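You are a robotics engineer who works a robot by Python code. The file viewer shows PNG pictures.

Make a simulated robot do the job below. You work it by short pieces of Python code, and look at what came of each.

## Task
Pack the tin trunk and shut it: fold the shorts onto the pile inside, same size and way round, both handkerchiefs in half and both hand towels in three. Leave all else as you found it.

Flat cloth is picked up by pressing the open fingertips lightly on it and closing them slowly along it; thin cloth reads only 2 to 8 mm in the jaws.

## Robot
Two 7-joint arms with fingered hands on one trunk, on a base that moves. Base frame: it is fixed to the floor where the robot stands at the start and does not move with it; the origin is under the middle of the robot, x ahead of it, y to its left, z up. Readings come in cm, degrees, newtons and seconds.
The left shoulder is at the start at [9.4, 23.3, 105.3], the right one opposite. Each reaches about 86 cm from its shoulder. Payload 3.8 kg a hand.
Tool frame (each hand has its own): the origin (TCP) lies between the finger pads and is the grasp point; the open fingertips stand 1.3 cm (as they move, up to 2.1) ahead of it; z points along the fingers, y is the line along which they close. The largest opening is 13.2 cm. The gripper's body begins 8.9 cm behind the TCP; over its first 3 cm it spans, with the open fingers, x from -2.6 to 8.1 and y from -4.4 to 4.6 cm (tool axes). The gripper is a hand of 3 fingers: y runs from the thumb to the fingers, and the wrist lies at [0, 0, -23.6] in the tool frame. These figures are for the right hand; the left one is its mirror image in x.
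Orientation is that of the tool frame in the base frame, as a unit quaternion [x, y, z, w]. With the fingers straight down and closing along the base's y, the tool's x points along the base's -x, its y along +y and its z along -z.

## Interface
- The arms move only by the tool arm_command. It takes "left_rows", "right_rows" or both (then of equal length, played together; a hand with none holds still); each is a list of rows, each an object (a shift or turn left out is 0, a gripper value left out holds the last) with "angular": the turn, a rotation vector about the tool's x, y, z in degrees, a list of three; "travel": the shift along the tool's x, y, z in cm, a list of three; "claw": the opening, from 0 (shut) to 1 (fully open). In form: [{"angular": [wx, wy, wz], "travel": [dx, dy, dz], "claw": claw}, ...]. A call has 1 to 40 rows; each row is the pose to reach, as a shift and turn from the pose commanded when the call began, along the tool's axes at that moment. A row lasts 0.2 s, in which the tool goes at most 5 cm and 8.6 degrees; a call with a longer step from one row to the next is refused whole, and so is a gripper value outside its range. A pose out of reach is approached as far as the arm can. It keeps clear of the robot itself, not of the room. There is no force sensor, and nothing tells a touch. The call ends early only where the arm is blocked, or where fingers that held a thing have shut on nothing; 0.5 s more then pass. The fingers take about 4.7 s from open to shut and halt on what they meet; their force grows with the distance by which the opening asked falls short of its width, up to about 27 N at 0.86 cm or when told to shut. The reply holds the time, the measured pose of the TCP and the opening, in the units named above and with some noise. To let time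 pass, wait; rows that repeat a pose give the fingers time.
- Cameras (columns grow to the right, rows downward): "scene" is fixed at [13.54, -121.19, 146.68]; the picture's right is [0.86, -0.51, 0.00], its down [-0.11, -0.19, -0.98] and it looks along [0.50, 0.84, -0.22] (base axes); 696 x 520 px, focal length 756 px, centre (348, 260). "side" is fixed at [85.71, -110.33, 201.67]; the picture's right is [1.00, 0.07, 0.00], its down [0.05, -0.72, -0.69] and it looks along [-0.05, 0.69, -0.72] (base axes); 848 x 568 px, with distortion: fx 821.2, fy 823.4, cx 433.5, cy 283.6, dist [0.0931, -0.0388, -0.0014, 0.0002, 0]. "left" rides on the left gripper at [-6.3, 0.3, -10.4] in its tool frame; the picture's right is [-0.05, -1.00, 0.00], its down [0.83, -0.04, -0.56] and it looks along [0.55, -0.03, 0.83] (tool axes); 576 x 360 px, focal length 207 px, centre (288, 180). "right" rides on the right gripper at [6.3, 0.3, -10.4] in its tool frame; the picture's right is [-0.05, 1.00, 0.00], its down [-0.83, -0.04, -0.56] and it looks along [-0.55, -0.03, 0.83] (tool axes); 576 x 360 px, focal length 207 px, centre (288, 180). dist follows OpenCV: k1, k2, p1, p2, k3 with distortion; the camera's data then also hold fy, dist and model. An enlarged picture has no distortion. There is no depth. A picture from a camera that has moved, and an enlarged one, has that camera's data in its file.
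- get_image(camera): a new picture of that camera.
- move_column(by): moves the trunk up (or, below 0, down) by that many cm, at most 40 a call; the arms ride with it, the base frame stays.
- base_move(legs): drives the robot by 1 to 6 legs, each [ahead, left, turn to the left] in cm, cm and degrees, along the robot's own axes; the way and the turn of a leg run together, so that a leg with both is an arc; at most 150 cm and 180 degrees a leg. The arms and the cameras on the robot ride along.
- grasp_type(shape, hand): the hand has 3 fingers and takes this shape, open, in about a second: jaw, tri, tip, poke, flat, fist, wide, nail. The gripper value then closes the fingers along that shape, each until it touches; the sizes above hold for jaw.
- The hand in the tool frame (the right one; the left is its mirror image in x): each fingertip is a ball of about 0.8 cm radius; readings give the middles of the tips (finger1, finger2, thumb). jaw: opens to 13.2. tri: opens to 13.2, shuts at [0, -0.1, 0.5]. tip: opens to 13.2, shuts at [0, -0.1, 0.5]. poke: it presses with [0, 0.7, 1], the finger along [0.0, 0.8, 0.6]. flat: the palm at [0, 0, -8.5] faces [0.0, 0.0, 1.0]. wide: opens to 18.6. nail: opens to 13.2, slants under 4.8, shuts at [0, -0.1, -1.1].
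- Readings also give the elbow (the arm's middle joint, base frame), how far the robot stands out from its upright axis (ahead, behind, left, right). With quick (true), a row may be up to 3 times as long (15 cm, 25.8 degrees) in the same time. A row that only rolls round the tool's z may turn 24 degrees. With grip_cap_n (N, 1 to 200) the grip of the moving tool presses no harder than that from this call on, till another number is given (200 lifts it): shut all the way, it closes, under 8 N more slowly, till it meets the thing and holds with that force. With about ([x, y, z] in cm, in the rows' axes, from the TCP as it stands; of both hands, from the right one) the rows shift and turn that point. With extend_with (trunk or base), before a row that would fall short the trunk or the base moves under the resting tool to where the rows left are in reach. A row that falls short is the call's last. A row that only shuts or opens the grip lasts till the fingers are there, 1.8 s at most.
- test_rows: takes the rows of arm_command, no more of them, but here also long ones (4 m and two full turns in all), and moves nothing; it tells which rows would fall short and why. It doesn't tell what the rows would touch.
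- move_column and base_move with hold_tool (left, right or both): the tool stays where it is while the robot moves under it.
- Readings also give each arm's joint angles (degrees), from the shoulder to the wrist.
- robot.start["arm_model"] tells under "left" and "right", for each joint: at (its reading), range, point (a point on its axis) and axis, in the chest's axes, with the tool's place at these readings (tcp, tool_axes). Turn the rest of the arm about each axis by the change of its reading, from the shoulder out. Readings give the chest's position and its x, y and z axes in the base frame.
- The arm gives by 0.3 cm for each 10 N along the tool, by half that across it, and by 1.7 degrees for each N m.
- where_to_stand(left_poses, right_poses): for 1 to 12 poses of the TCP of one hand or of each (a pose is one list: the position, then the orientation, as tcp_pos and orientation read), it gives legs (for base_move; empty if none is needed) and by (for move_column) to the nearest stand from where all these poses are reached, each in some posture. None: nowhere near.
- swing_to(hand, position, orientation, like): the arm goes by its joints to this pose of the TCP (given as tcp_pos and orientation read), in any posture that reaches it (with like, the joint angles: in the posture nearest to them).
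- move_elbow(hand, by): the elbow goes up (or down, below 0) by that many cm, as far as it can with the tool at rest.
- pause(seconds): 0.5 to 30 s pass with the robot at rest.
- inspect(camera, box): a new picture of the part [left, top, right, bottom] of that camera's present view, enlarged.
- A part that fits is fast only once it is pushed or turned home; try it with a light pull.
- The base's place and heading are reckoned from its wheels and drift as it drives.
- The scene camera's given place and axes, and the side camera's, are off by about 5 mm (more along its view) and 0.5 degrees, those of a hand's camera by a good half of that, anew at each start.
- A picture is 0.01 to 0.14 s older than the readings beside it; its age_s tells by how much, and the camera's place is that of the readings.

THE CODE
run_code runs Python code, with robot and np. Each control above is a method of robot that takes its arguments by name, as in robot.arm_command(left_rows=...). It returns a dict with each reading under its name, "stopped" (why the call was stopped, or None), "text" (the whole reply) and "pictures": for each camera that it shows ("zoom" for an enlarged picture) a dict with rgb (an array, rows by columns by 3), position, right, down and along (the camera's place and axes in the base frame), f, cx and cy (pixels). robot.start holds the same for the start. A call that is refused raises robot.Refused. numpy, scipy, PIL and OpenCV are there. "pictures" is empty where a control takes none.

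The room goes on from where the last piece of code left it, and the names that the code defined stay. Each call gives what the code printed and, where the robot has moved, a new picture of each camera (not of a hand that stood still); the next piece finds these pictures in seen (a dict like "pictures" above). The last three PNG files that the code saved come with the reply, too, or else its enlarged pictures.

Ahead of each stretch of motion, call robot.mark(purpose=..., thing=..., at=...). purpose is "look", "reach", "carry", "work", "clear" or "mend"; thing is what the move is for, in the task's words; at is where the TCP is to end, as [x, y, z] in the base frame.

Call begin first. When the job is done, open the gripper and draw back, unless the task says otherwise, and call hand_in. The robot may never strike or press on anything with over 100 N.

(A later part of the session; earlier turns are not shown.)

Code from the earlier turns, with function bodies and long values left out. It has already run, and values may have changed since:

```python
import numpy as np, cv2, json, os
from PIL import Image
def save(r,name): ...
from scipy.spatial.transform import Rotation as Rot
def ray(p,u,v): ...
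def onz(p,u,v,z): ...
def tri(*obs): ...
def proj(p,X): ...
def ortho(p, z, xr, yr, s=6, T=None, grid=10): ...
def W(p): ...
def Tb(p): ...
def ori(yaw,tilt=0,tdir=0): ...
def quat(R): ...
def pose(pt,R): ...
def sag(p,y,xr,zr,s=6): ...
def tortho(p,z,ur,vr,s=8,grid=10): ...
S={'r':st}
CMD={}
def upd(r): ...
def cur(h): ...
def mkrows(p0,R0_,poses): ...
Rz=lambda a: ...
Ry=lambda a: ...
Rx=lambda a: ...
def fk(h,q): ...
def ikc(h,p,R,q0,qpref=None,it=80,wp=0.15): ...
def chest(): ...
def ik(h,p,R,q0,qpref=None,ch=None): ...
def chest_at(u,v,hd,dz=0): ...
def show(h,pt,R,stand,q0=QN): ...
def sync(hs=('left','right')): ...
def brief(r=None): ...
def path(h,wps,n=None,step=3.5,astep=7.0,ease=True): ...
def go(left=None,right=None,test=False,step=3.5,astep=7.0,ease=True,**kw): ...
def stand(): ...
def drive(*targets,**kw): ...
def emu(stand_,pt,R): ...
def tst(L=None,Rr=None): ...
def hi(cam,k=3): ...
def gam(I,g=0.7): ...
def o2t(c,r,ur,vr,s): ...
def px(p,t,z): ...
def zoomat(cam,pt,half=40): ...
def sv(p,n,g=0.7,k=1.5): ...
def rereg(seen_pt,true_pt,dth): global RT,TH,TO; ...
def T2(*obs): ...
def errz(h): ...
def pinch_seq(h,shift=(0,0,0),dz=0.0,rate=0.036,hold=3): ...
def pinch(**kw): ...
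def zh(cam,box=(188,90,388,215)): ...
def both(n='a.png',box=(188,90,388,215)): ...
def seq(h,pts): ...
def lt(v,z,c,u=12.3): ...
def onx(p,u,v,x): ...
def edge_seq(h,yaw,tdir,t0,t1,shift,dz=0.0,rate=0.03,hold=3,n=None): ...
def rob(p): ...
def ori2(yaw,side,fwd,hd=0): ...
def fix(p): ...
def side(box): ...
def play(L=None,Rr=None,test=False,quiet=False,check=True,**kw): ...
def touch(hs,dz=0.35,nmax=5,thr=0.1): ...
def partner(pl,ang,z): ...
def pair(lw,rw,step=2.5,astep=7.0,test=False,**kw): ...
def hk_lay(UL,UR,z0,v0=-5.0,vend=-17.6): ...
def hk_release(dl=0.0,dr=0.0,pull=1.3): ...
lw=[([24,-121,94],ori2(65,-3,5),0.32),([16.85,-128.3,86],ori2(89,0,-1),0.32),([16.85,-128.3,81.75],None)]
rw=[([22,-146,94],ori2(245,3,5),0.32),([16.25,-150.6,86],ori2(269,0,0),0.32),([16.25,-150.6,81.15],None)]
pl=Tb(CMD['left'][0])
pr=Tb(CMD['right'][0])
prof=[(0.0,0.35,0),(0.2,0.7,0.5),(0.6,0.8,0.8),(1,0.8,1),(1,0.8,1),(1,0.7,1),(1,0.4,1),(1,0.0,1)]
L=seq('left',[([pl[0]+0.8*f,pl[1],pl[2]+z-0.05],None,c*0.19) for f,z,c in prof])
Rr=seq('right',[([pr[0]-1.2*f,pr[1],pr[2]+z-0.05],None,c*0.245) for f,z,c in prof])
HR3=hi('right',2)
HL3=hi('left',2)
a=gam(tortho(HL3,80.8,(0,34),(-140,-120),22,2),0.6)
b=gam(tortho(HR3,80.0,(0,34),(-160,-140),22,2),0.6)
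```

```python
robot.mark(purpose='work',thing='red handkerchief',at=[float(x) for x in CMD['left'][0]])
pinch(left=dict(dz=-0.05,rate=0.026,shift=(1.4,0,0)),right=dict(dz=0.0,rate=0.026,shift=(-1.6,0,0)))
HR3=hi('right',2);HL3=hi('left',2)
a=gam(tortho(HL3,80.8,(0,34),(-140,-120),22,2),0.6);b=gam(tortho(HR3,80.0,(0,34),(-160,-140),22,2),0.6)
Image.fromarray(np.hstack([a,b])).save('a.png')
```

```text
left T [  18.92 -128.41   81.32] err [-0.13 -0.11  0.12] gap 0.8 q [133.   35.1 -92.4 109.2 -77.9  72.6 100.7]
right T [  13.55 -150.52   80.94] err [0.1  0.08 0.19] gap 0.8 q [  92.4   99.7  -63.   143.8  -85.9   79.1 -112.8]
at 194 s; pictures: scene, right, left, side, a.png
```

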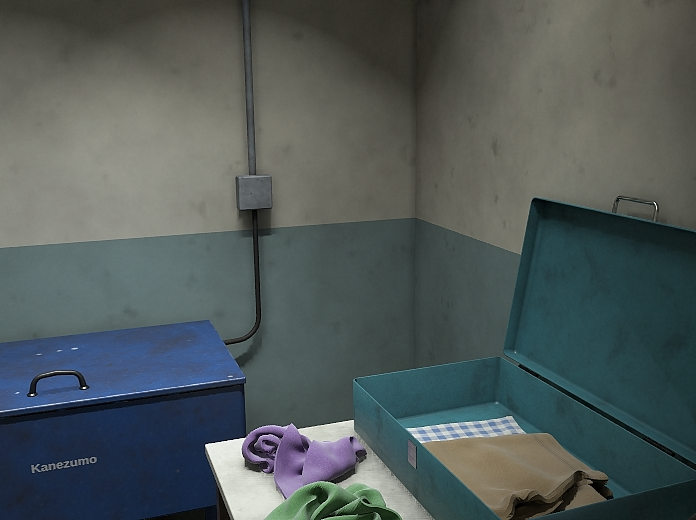

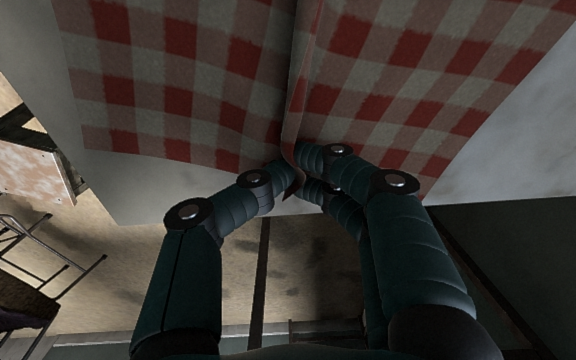

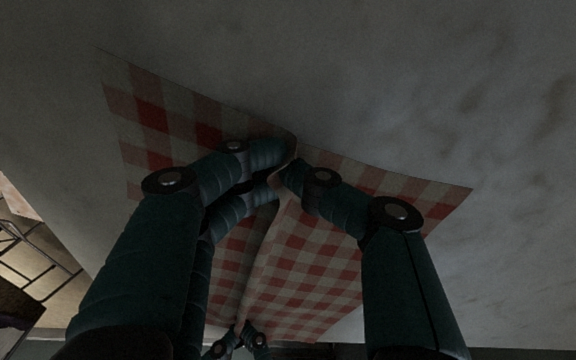

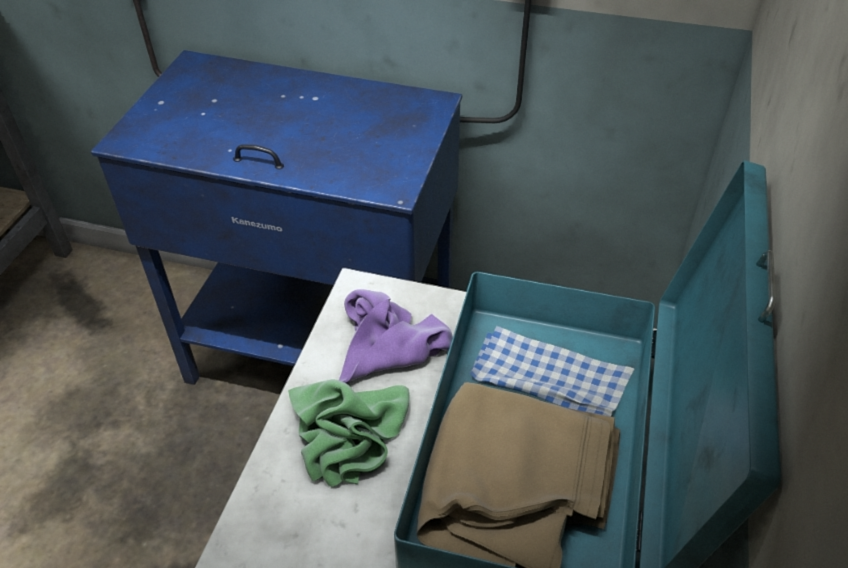

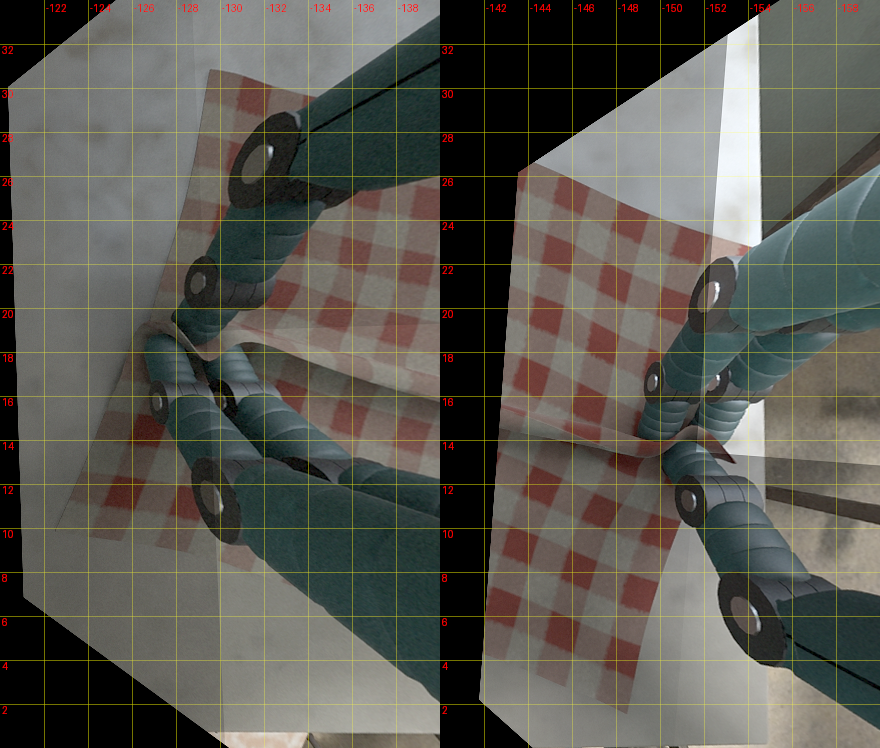

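```python
def defl(h):
    p,R=cur(h);return Rot.from_matrix(CMD[h][1].T@R).as_rotvec(degrees=True).round(2)
robot.mark(purpose='mend',thing='red handkerchief',at=[float(x) for x in W([19,-126.8,81.5])])
pair([([19,-128,81.9],None),([19,-126.8,81.9],None),([19,-126.8,81.35],None)],[([14.5,-150.3,81.5],None),([19.3,-149,81.5],None),([19.3,-149,80.9],None)],step=1.2,quiet=True)
cs=[0.11,0.15,0.19,0.23,0.27,0.3,0.3,0.3]
L=seq('left',[([19-1.7*c/0.3,-126.8,81.42],None,c) for c in cs]);Rr=seq('right',[([19.3+1.7*c/0.3,-149,80.97],None,c) for c in cs])
L+=seq('left',[([17.5,-126.8,82.1],None,0.3),([18,-126.8,82.6],None,0.3)]);Rr+=seq('right',[([20.8,-149,81.7],None,0.3),([20.3,-149,82.2],None,0.3)])
play(L,Rr)
HR3=hi('right',2);HL3=hi('left',2)
a=gam(tortho(HL3,80.8,(0,36),(-140,-120),22,2),0.6);b=gam(tortho(HR3,80.0,(0,36),(-160,-140),22,2),0.6)
Image.fromarray(np.hstack([a,b])).save('a.png')
```

```text
left T [  17.98 -126.77   82.57] err [-0.02  0.03 -0.03] gap 3.92 q [134.6  38.3 -92.1 113.6 -76.7  72.6 102.1]
right T [  20.36 -149.05   82.18] err [ 0.06 -0.05 -0.02] gap 3.88 q [  97.1   88.9  -62.9  130.2  -84.7   85.7 -115.8]
at 199 s; pictures: scene, right, left, side, a.png
```

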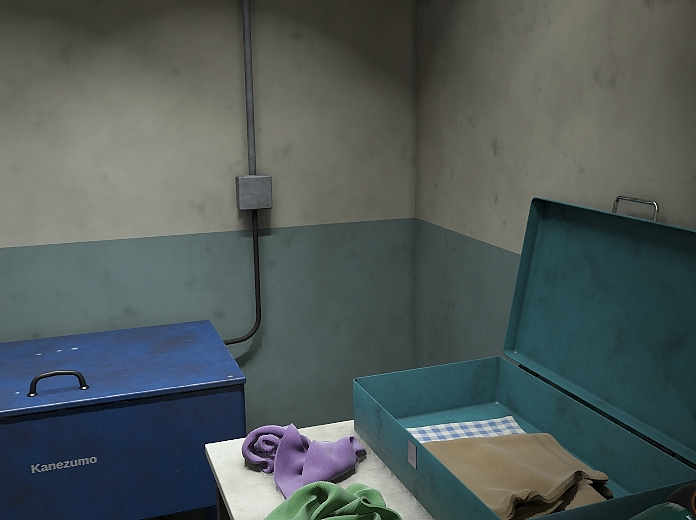

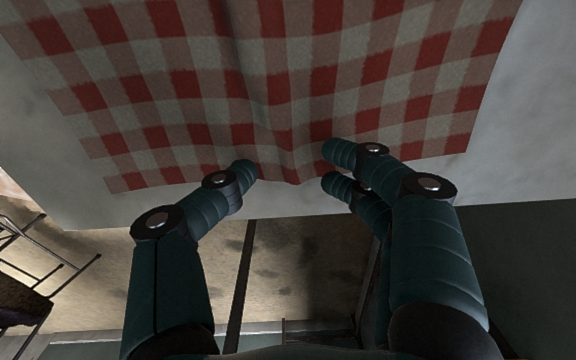

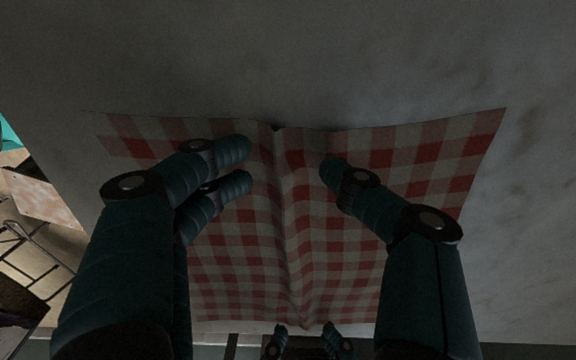

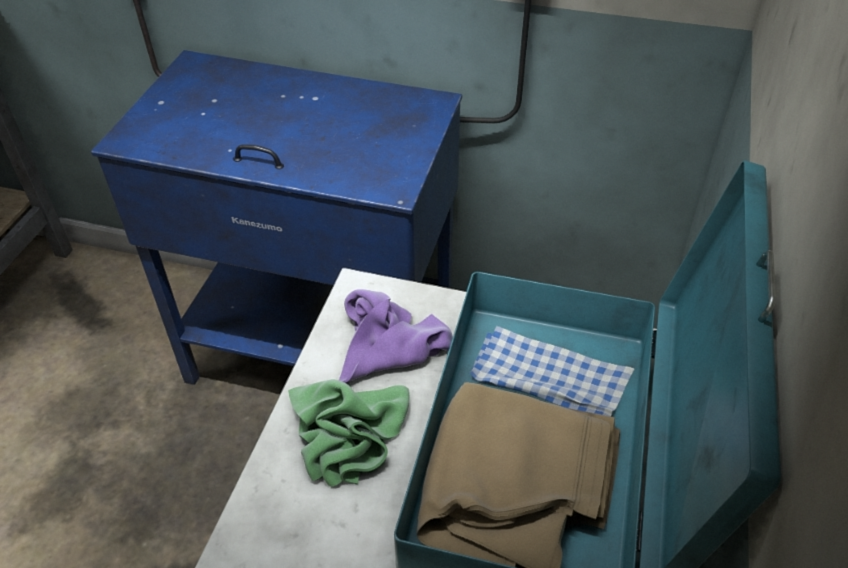

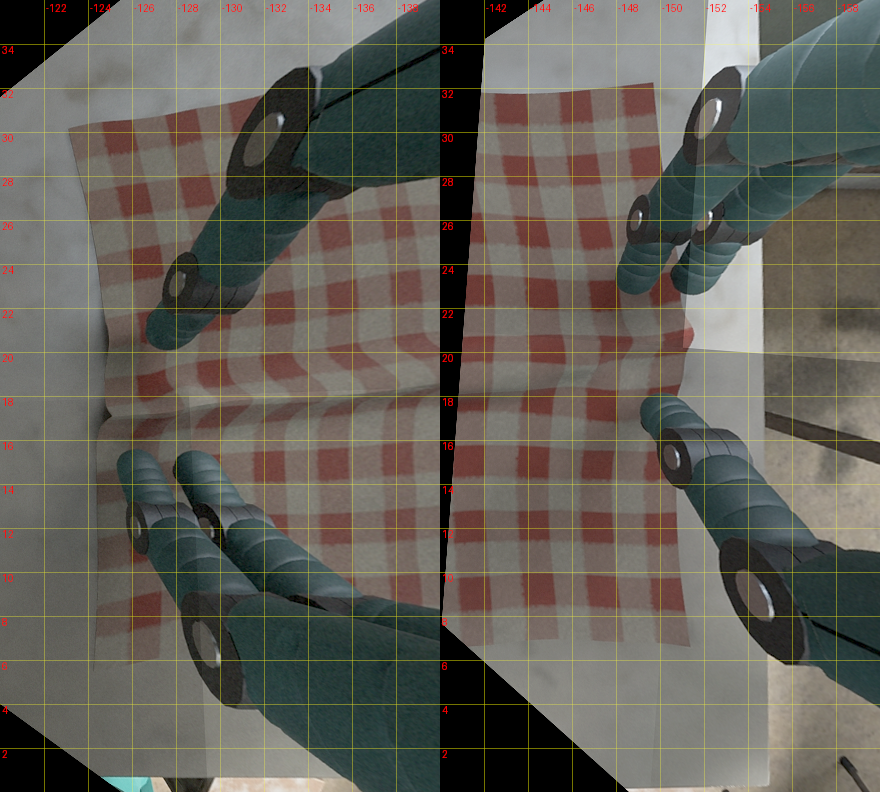

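```python
robot.mark(purpose='mend',thing='red handkerchief',at=[float(x) for x in W([17.9,-126.9,81.5])])
pair([([17.9,-126.9,82.0],ori2(93,0,-2.0)),([17.9,-126.9,81.0],None)],[([19.45,-148.7,81.6],ori2(273,0,1.0)),([19.45,-148.7,80.55],None)],step=0.6)
print(defl('left'),defl('right'));print(S['r']['left_fingertips'],S['r']['right_fingertips'])
```

```text
left T [  17.9  -126.92   81.5 ] err [ 0.   -0.02  0.5 ] gap 4.06 q [133.5  37.6 -93.  113.2 -77.7  71.5 106.1]
right T [  19.44 -148.73   81.06] err [-0.01 -0.03  0.51] gap 4.06 q [  95.1   89.3  -63.1  132.7  -87.    83.7 -118.1]
[ 0.6  0.1 -0.1] [0.2 0.1 0.1]
[[-1.17, 2.79, 0.45], [1.16, 2.77, 0.49], [-0.01, -2.78, 0.36]] [[1.26, 2.67, 0.46], [-1.25, 2.73, 0.53], [-0.03, -2.94, 0.4]]
at 200 s; pictures: scene, right, left, side
```

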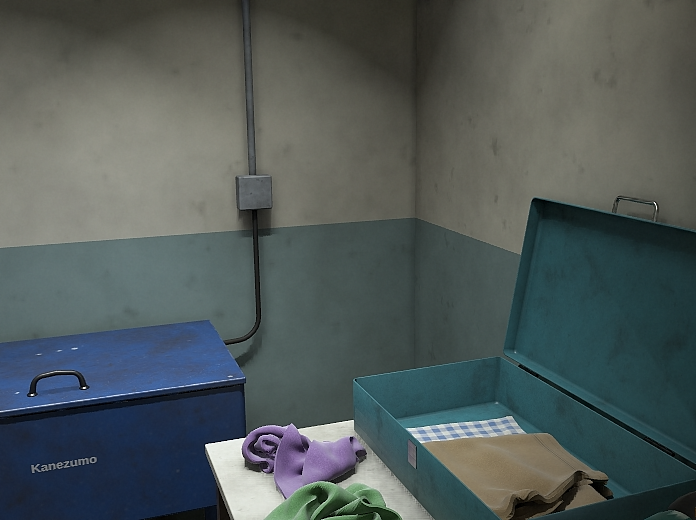

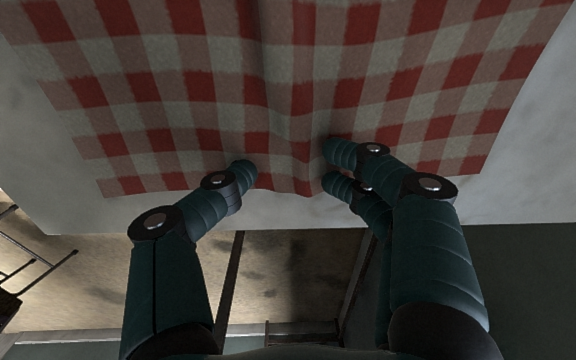

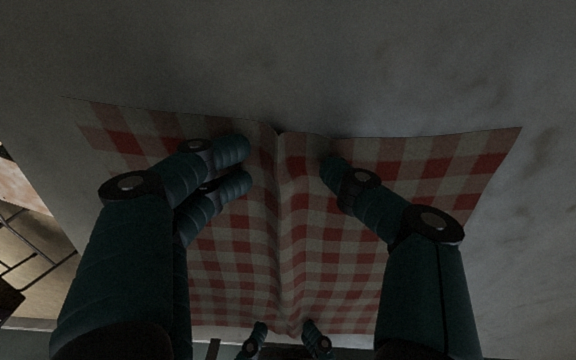

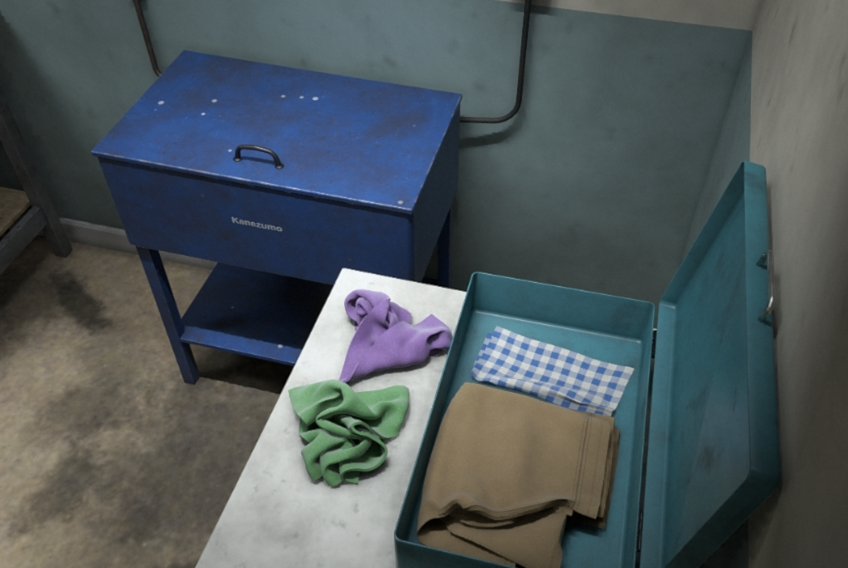

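```python
def bal(h,yaw,sgn,dh,cs):
    p=CMD[h][0];return [(p,ori2(yaw,0,sgn*np.degrees(dh/(c*13.2+1.6 if c>0 else 2.3))),c) for c in cs]
cs=[0.275,0.25,0.225,0.2,0.175,0.15]
play(bal('left',93,-1,0.14,cs),bal('right',273,1,0.085,cs));print(defl('left'),defl('right'))
HR3=hi('right',2);HL3=hi('left',2)
a=gam(tortho(HL3,80.8,(0,36),(-140,-120),22,2),0.6);b=gam(tortho(HR3,80.0,(0,36),(-160,-140),22,2),0.6)
Image.fromarray(np.hstack([a,b])).save('a.png')
```

```text
left T [  17.83 -126.93   81.32] err [-0.07 -0.03  0.32] gap 1.68 q [133.2  37.7 -93.  113.  -77.4  71.3 105.7]
right T [  19.57 -148.7    81.06] err [ 0.12 -0.    0.51] gap 1.82 q [  95.    89.5  -63.   133.2  -87.9   83.2 -117.6]
[ 0.2  0.3 -0. ] [-0.3  0.   0.2]
at 202 s; pictures: scene, right, left, side, a.png
```

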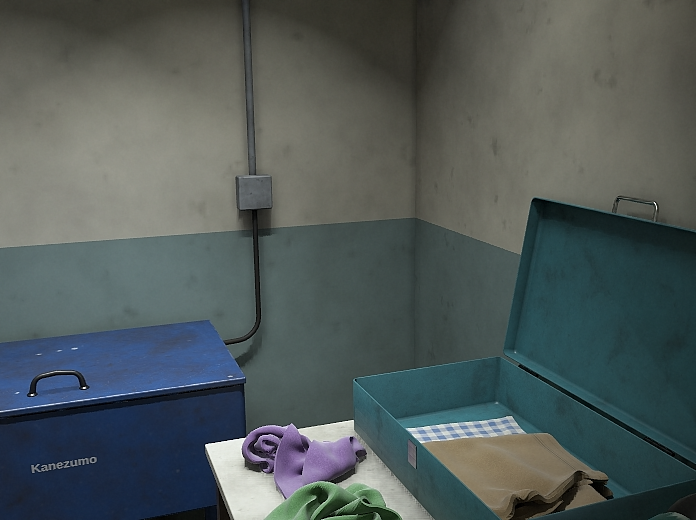

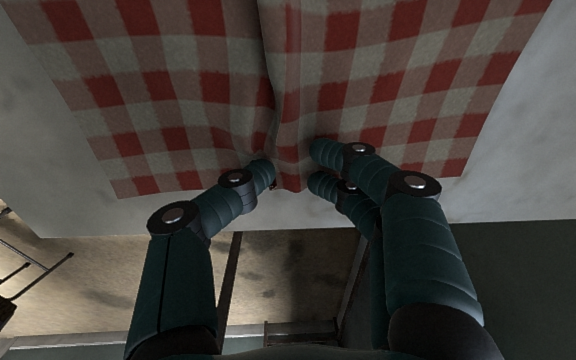

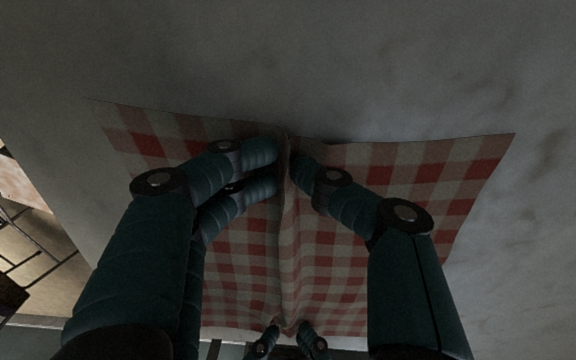

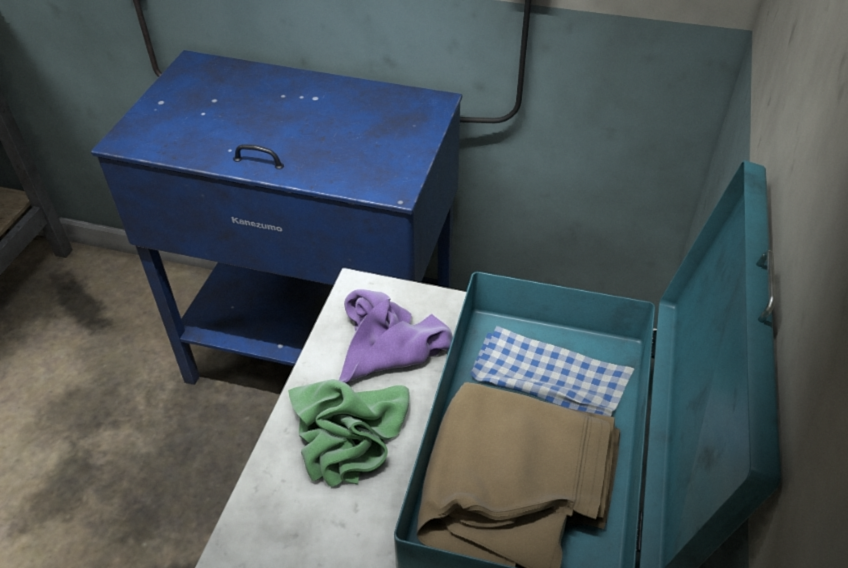

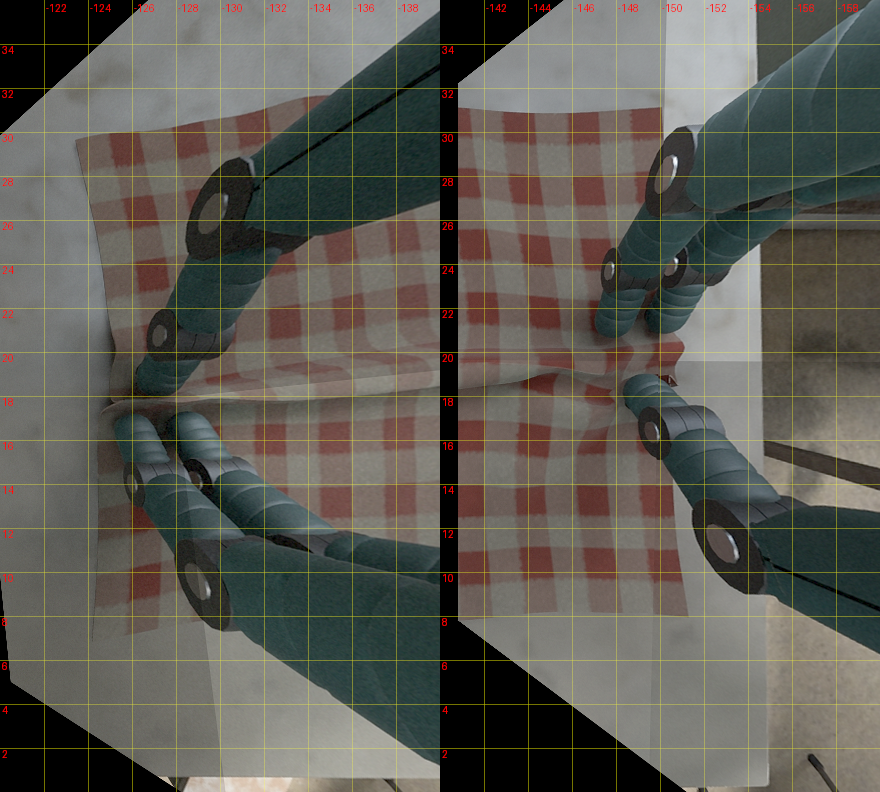

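```python
cs=[0.125,0.1,0,0,0,0]
play(bal('left',93,-1,0.15,cs),bal('right',273,1,0.11,cs))
HR3=hi('right',2);HL3=hi('left',2)
a=gam(tortho(HL3,80.8,(0,36),(-140,-120),22,2),0.6);b=gam(tortho(HR3,80.0,(0,36),(-160,-140),22,2),0.6)
Image.fromarray(np.hstack([a,b])).save('a.png')
def partner(pl,ang,z,d=21.8): return np.array([pl[0]+d*np.sin(np.radians(ang)),pl[1]-d*np.cos(np.radians(ang)),z])
lw=[([18.3,-126.9,85],None),([22,-126.5,94],ori2(92,0,0))];rw=[([19.8,-148.6,84.4],None),([23,-148.3,93.3],ori2(272,0,0))]
for f in(0.25,0.5,0.75,1):
    pl=np.array([22+25*f**0.8,-126.5+5*f,94+13*f**0.7]);lw.append((pl,ori2(90-90*f,0,25*f)));rw.append((partner(pl,-90*f,pl[2]-0.6),ori2(270-90*f,15*f,0)))
if min(S['r']['left_finger_gap'],S['r']['right_finger_gap'])>0.3:
    robot.mark(purpose='carry',thing='red handkerchief',at=[float(x) for x in W(lw[-1][0])])
    pair(lw,rw,step=3);both('b.png',(128,40,448,240))
```

```text
left T [  17.77 -127.05   81.59] err [-0.13 -0.15  0.59] gap 0.0 q [132.8  37.6 -92.4 111.7 -75.5  72.  104.1]
right T [  19.39 -148.77   80.76] err [-0.06 -0.07  0.21] gap 0.94 q [  94.5   89.9  -63.1  134.7  -89.7   82.5 -116.3]
at 204 s; pictures: scene, right, left, side, a.png
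```

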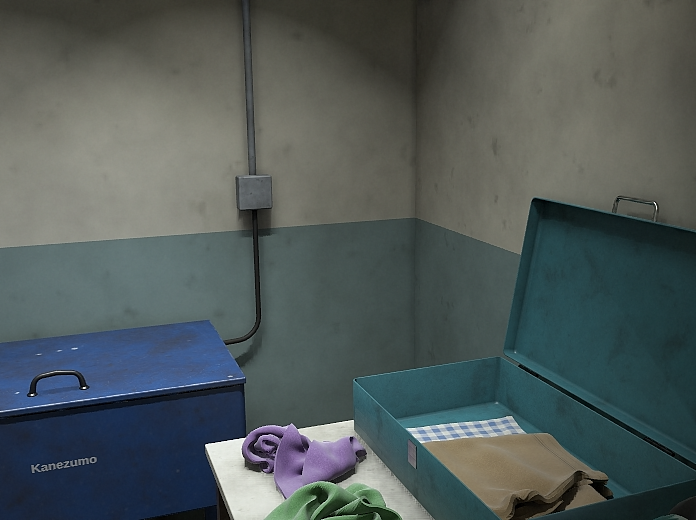

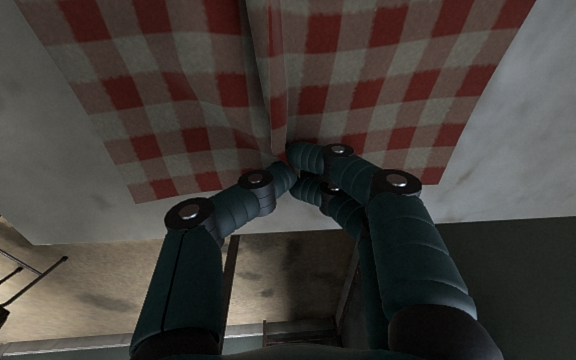

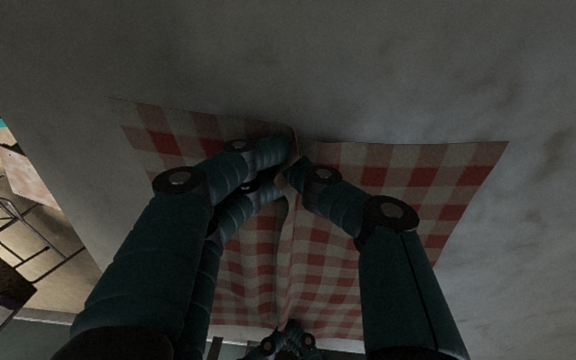

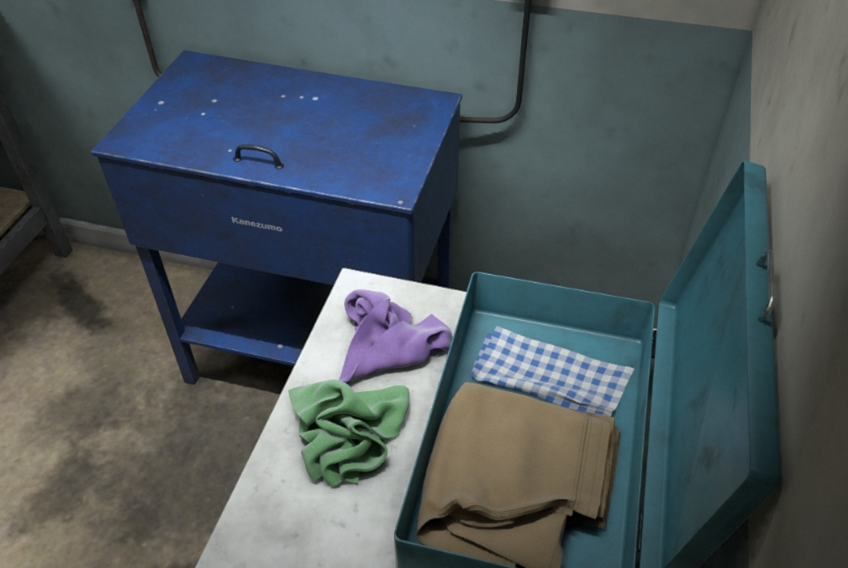

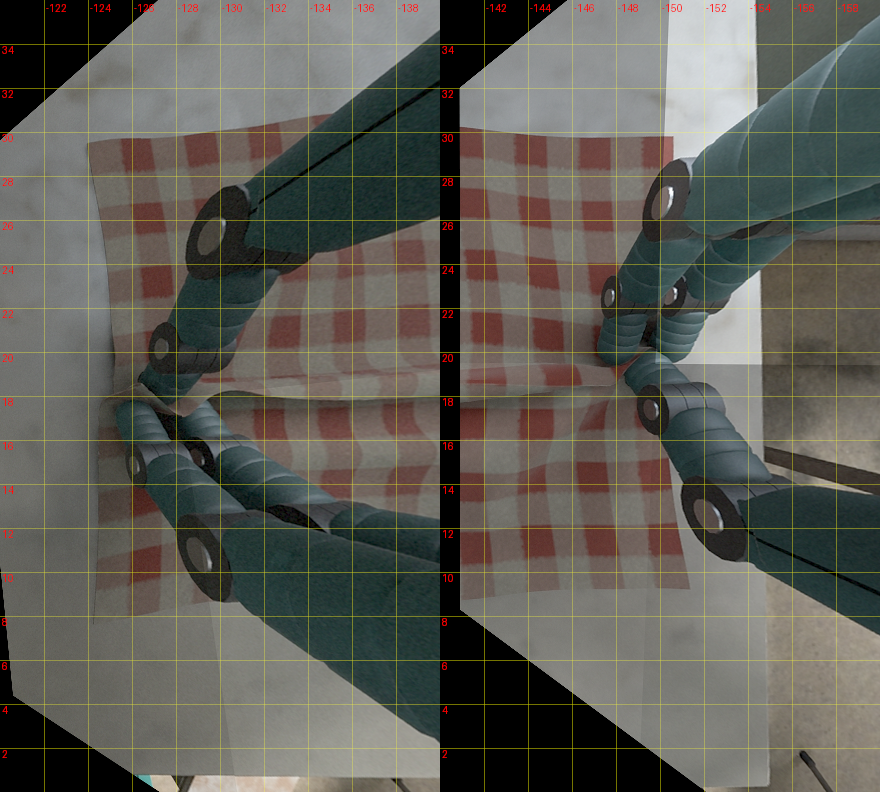

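```python
print(S['r']['left_fingertips'],S['r']['right_fingertips'],defl('left'));both('b.png',(228,120,368,208))
```

```text
[[-1.26, 0.52, 0.63], [1.2, 0.48, 0.57], [-0.06, -0.94, 0.41]] [[1.21, 0.67, 0.2], [-1.2, 0.62, 0.19], [-0.06, -0.47, -0.03]] [ 0.2  0.1 -0. ]
at 204 s; pictures: b.png
```

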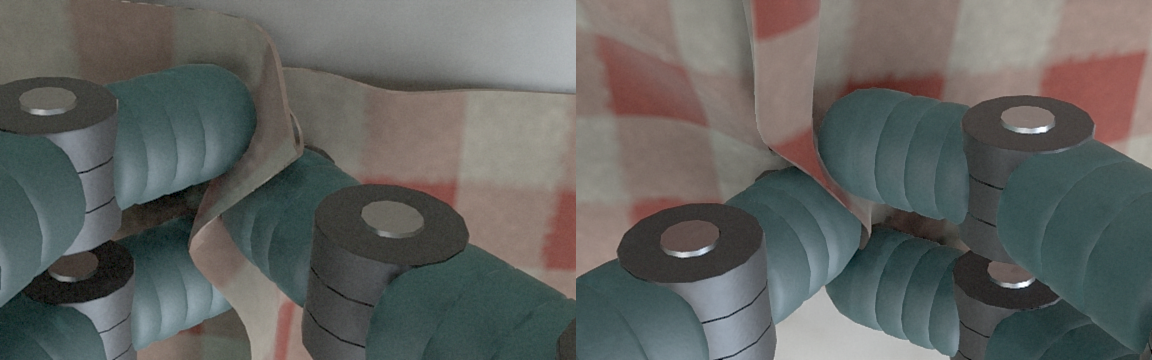

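```python
robot.mark(purpose='carry',thing='red handkerchief',at=[float(x) for x in W([18.2,-126.9,85])])
pair([([17.9,-126.9,82],None),([18.3,-126.9,85],None)],[([19.45,-148.7,81.5],None),([19.8,-148.6,84.4],None)],step=0.8)
print(S['r']['left_fingertips'],S['r']['right_fingertips']);both('b.png',(188,90,388,215))
```

```text
left T [  18.28 -126.85   85.05] err [-0.02  0.05  0.05] gap 0.0 q [135.4  39.4 -89.6 110.8 -71.3  75.5 102.1]
right T [  19.82 -148.66   84.47] err [ 0.02 -0.06  0.07] gap 0.8 q [  98.4   90.5  -59.8  133.4  -83.6   86.9 -117.4]
[[-1.26, 0.6, 0.5], [1.24, 0.47, 0.48], [-0.07, -0.69, 0.33]] [[1.2, 0.62, 0.16], [-1.2, 0.58, 0.31], [-0.02, -0.36, 0.0]]
at 206 s; pictures: scene, right, left, side, b.png
```

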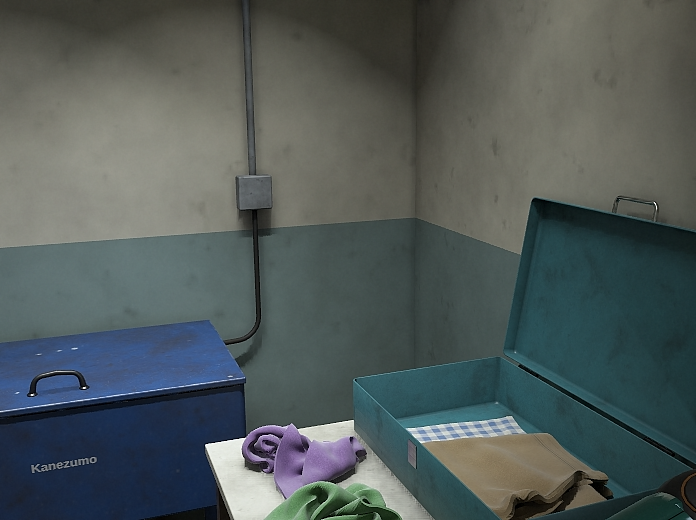

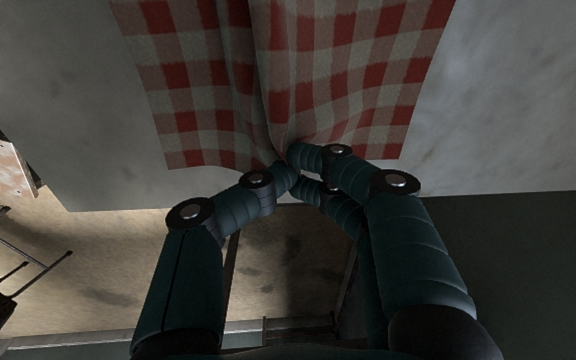

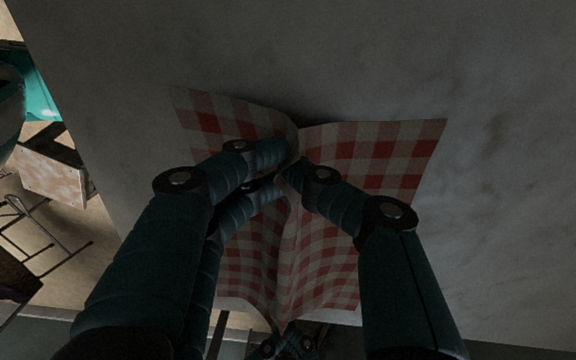

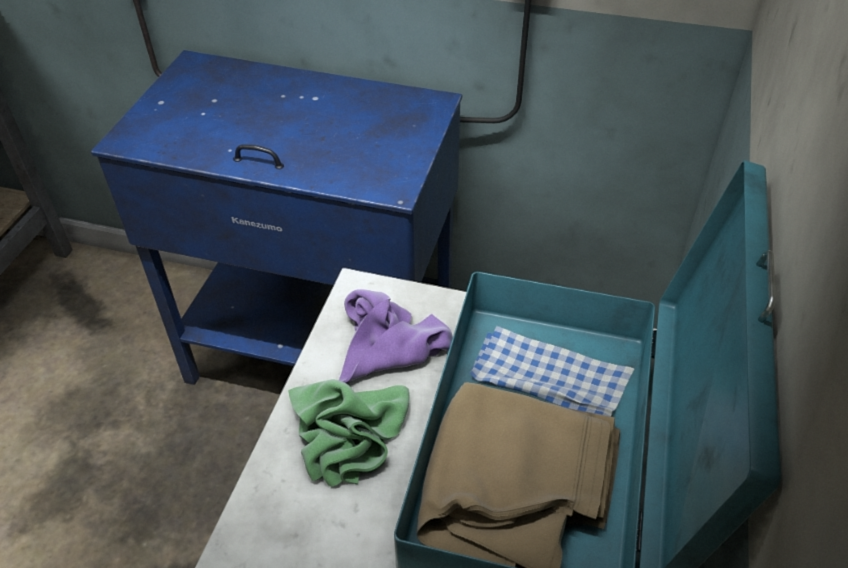

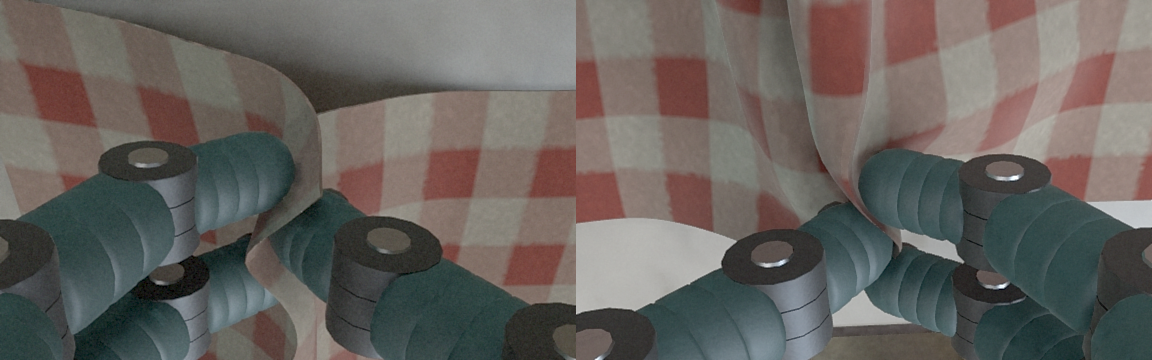

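```python
lw=[([22,-126.5,94],ori2(92,0,0))];rw=[([23,-148.1,93.3],ori2(272,0,0))]
for f in(0.25,0.5,0.75,1):
    pl=np.array([22+25*f**0.8,-126.5+5*f,94+13*f**0.7]);lw.append((pl,ori2(90-90*f,0,25*f)));rw.append((partner(pl,-90*f,pl[2]-0.6,21.6),ori2(270-90*f,15*f,0)))
robot.mark(purpose='carry',thing='red handkerchief',at=[float(x) for x in W(lw[-1][0])])
pair(lw,rw,step=2.6);print(S['r']['left_fingertips']);both('b.png',(128,40,448,240))
```

```text
left T [  46.93 -121.55  107.02] err [-0.07 -0.05  0.02] gap 0.0 q [143.8  40.  -81.   62.7 -88.6  90.9 -33.5]
right T [  25.37 -121.57  106.36] err [-0.03 -0.07 -0.04] gap 0.35 q [140.1  50.2 -67.3  93.2 -60.7  92.1 -11.7]
[[-1.2, 0.52, 0.52], [1.24, 0.47, 0.48], [-0.01, -0.56, 0.23]]
at 211 s; pictures: scene, right, left, side, b.png
```

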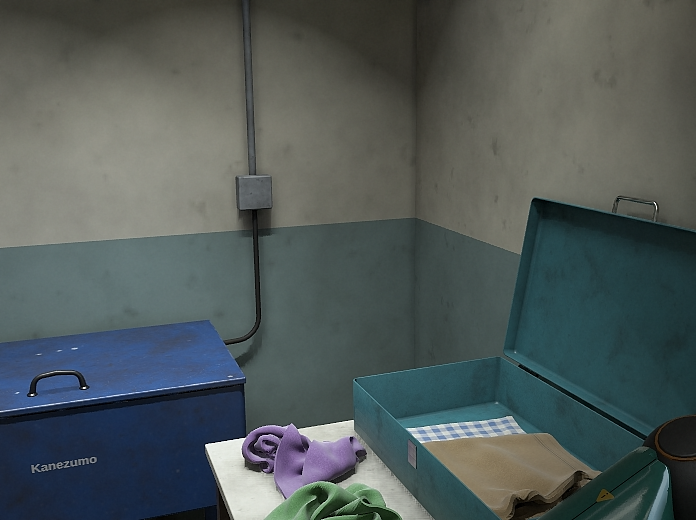

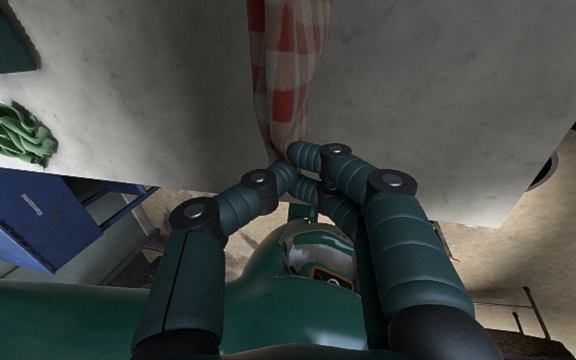

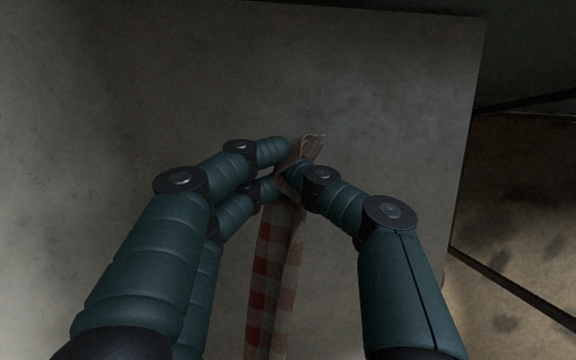

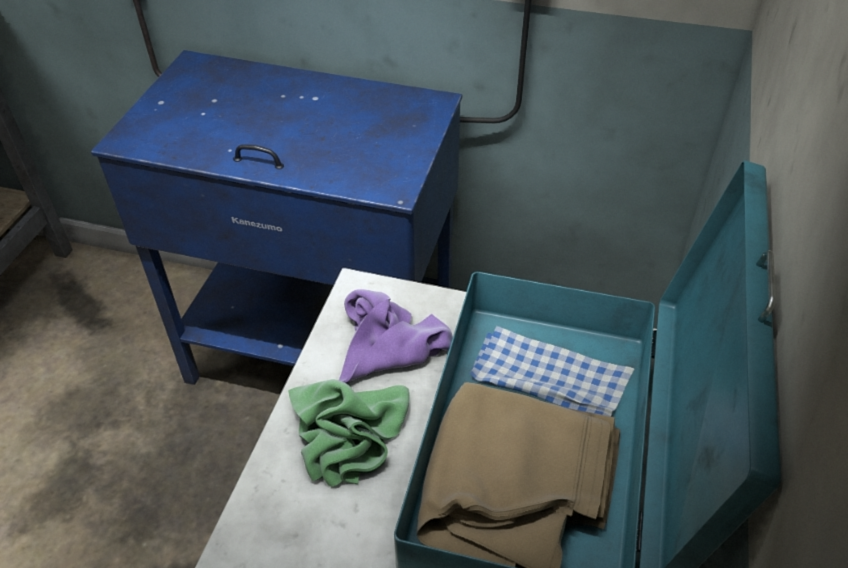

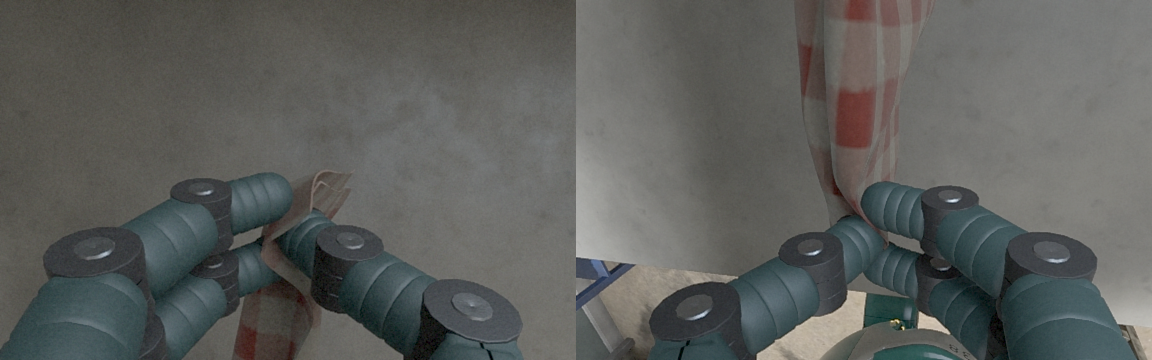

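```python
robot.mark(purpose='carry',thing='red handkerchief',at=[float(x) for x in W([49,-27,107])])
drive((-16.6,-26,-3.5));brief()
HR3=hi('right',2);HL3=hi('left',2)
a=gam(tortho(HL3,91.2,(20,68),(-40,10),14,5),0.7);b=gam(tortho(HR3,90.7,(20,68),(-40,10),14,5),0.7)
Image.fromarray(np.hstack([a,b])).save('a.png')
sv(robot.inspect(camera='scene',box=[350,280,560,450])['pictures']['zoom'],'z1.png',0.7,1.3)
```

```text
stand [-15.3 -26.2  -4.3] None
left T [ 51.03 -27.74 107.  ] err [0. 0. 0.] gap 0.0 q [143.8  39.9 -81.   62.6 -88.6  90.9 -33.5]
right T [ 29.48 -27.19 106.36] err [0. 0. 0.] gap 0.32 q [140.1  50.2 -67.3  93.2 -60.7  92.1 -11.8]
at 221 s; pictures: scene, right, left, side, a.png, z1.png
```

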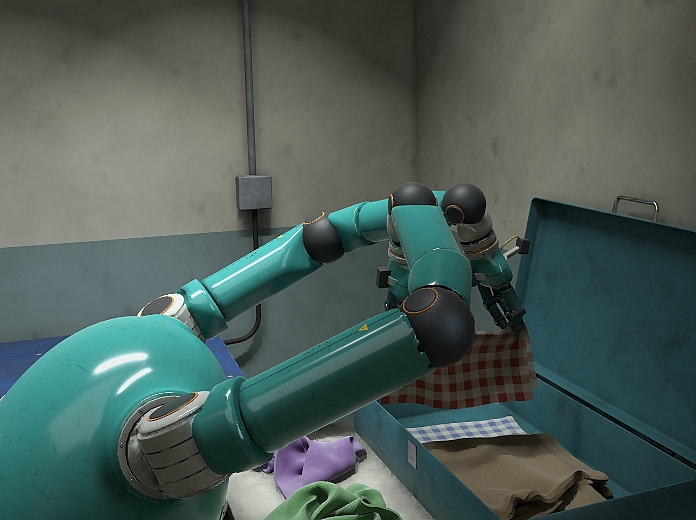

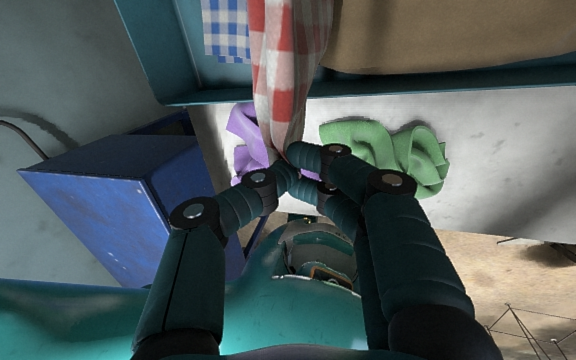

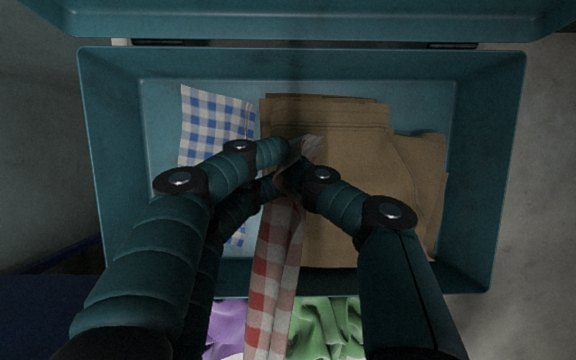

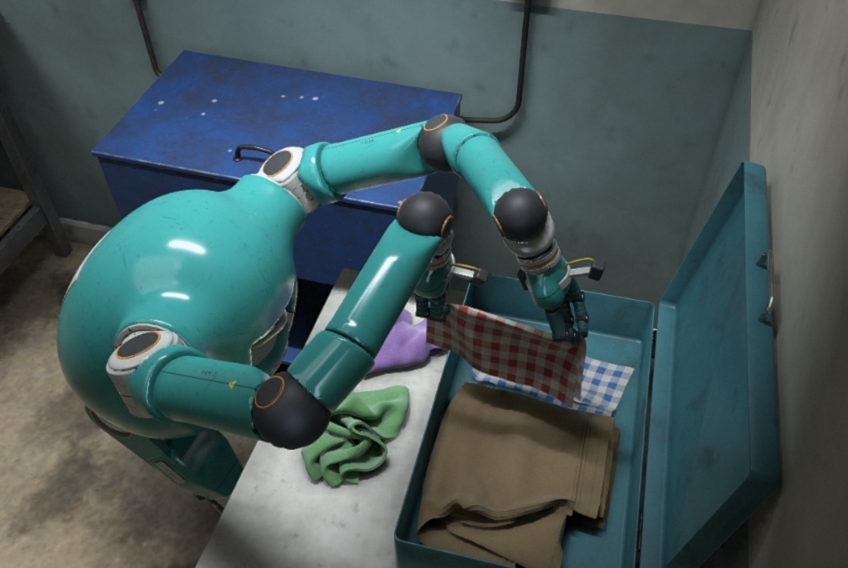

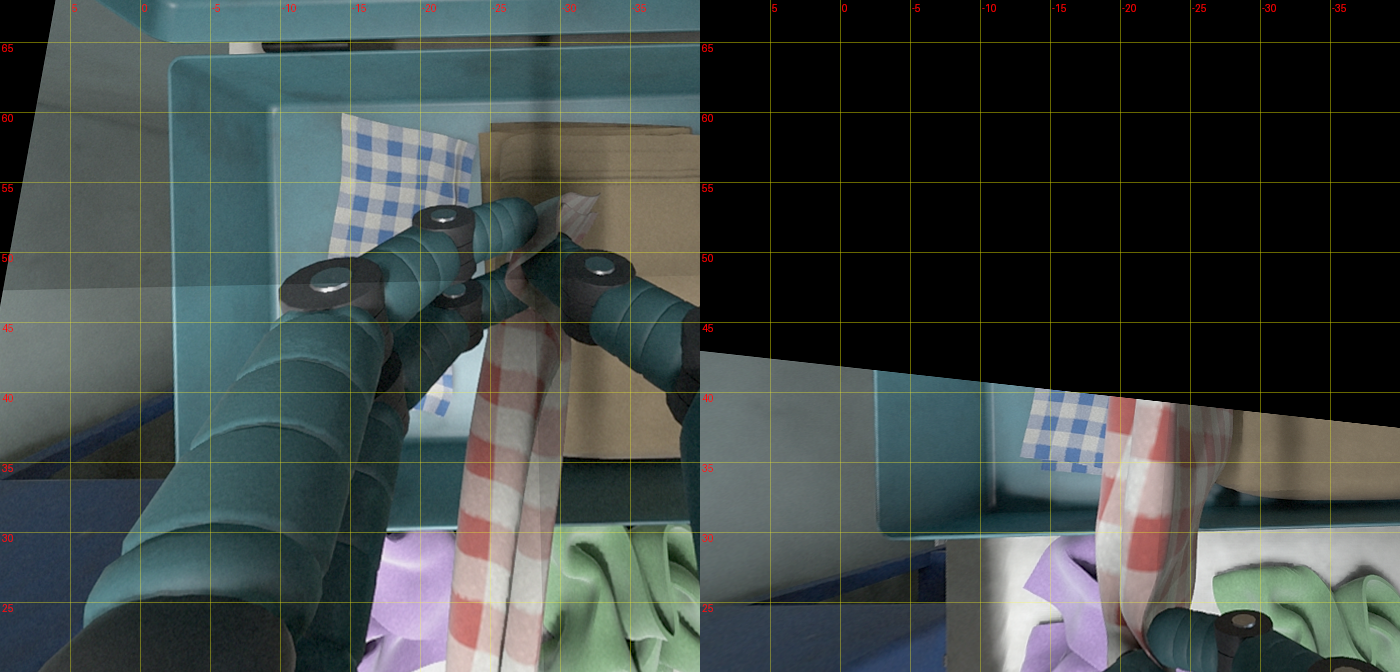

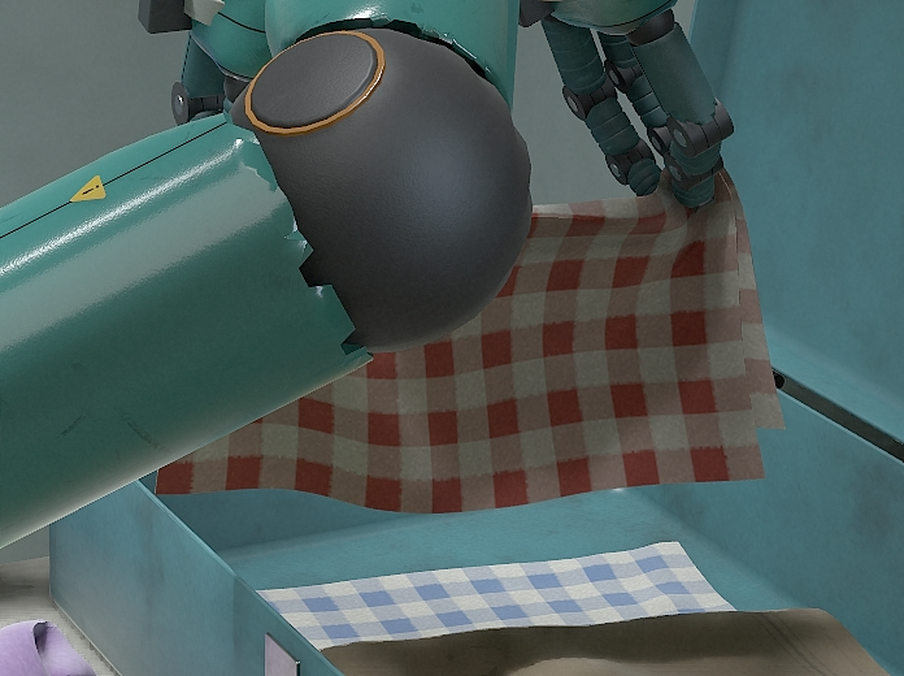

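```python
rereg([29.45,-2.7],[29.3,-3.0],1.3)
lw,rw=hk_lay(56.5,34.8,80.7,v0=-5.0,vend=-17.3)
robot.mark(purpose='carry',thing='red handkerchief',at=[float(x) for x in W(lw[-1][0])])
pair(lw,rw,step=2.2)
both('a.png',(108,40,468,265));sv(side([440,270,680,440]),'z1.png',0.8,1)
```

```text
stand [-16.  -25.5  -5.6]
left T [ 56.44 -17.29  83.11] err [-0.06  0.01 -0.04] gap 0.0 q [ 120.    52.7  -88.2   78.1 -104.4   67.1  -27.2]
right T [ 34.7  -17.37  82.33] err [-0.1  -0.07  0.03] gap 0.32 q [128.4  23.  -86.   74.9 -77.4  77.7 -17.2]
at 227 s; pictures: scene, right, left, side, a.png, z1.png
```

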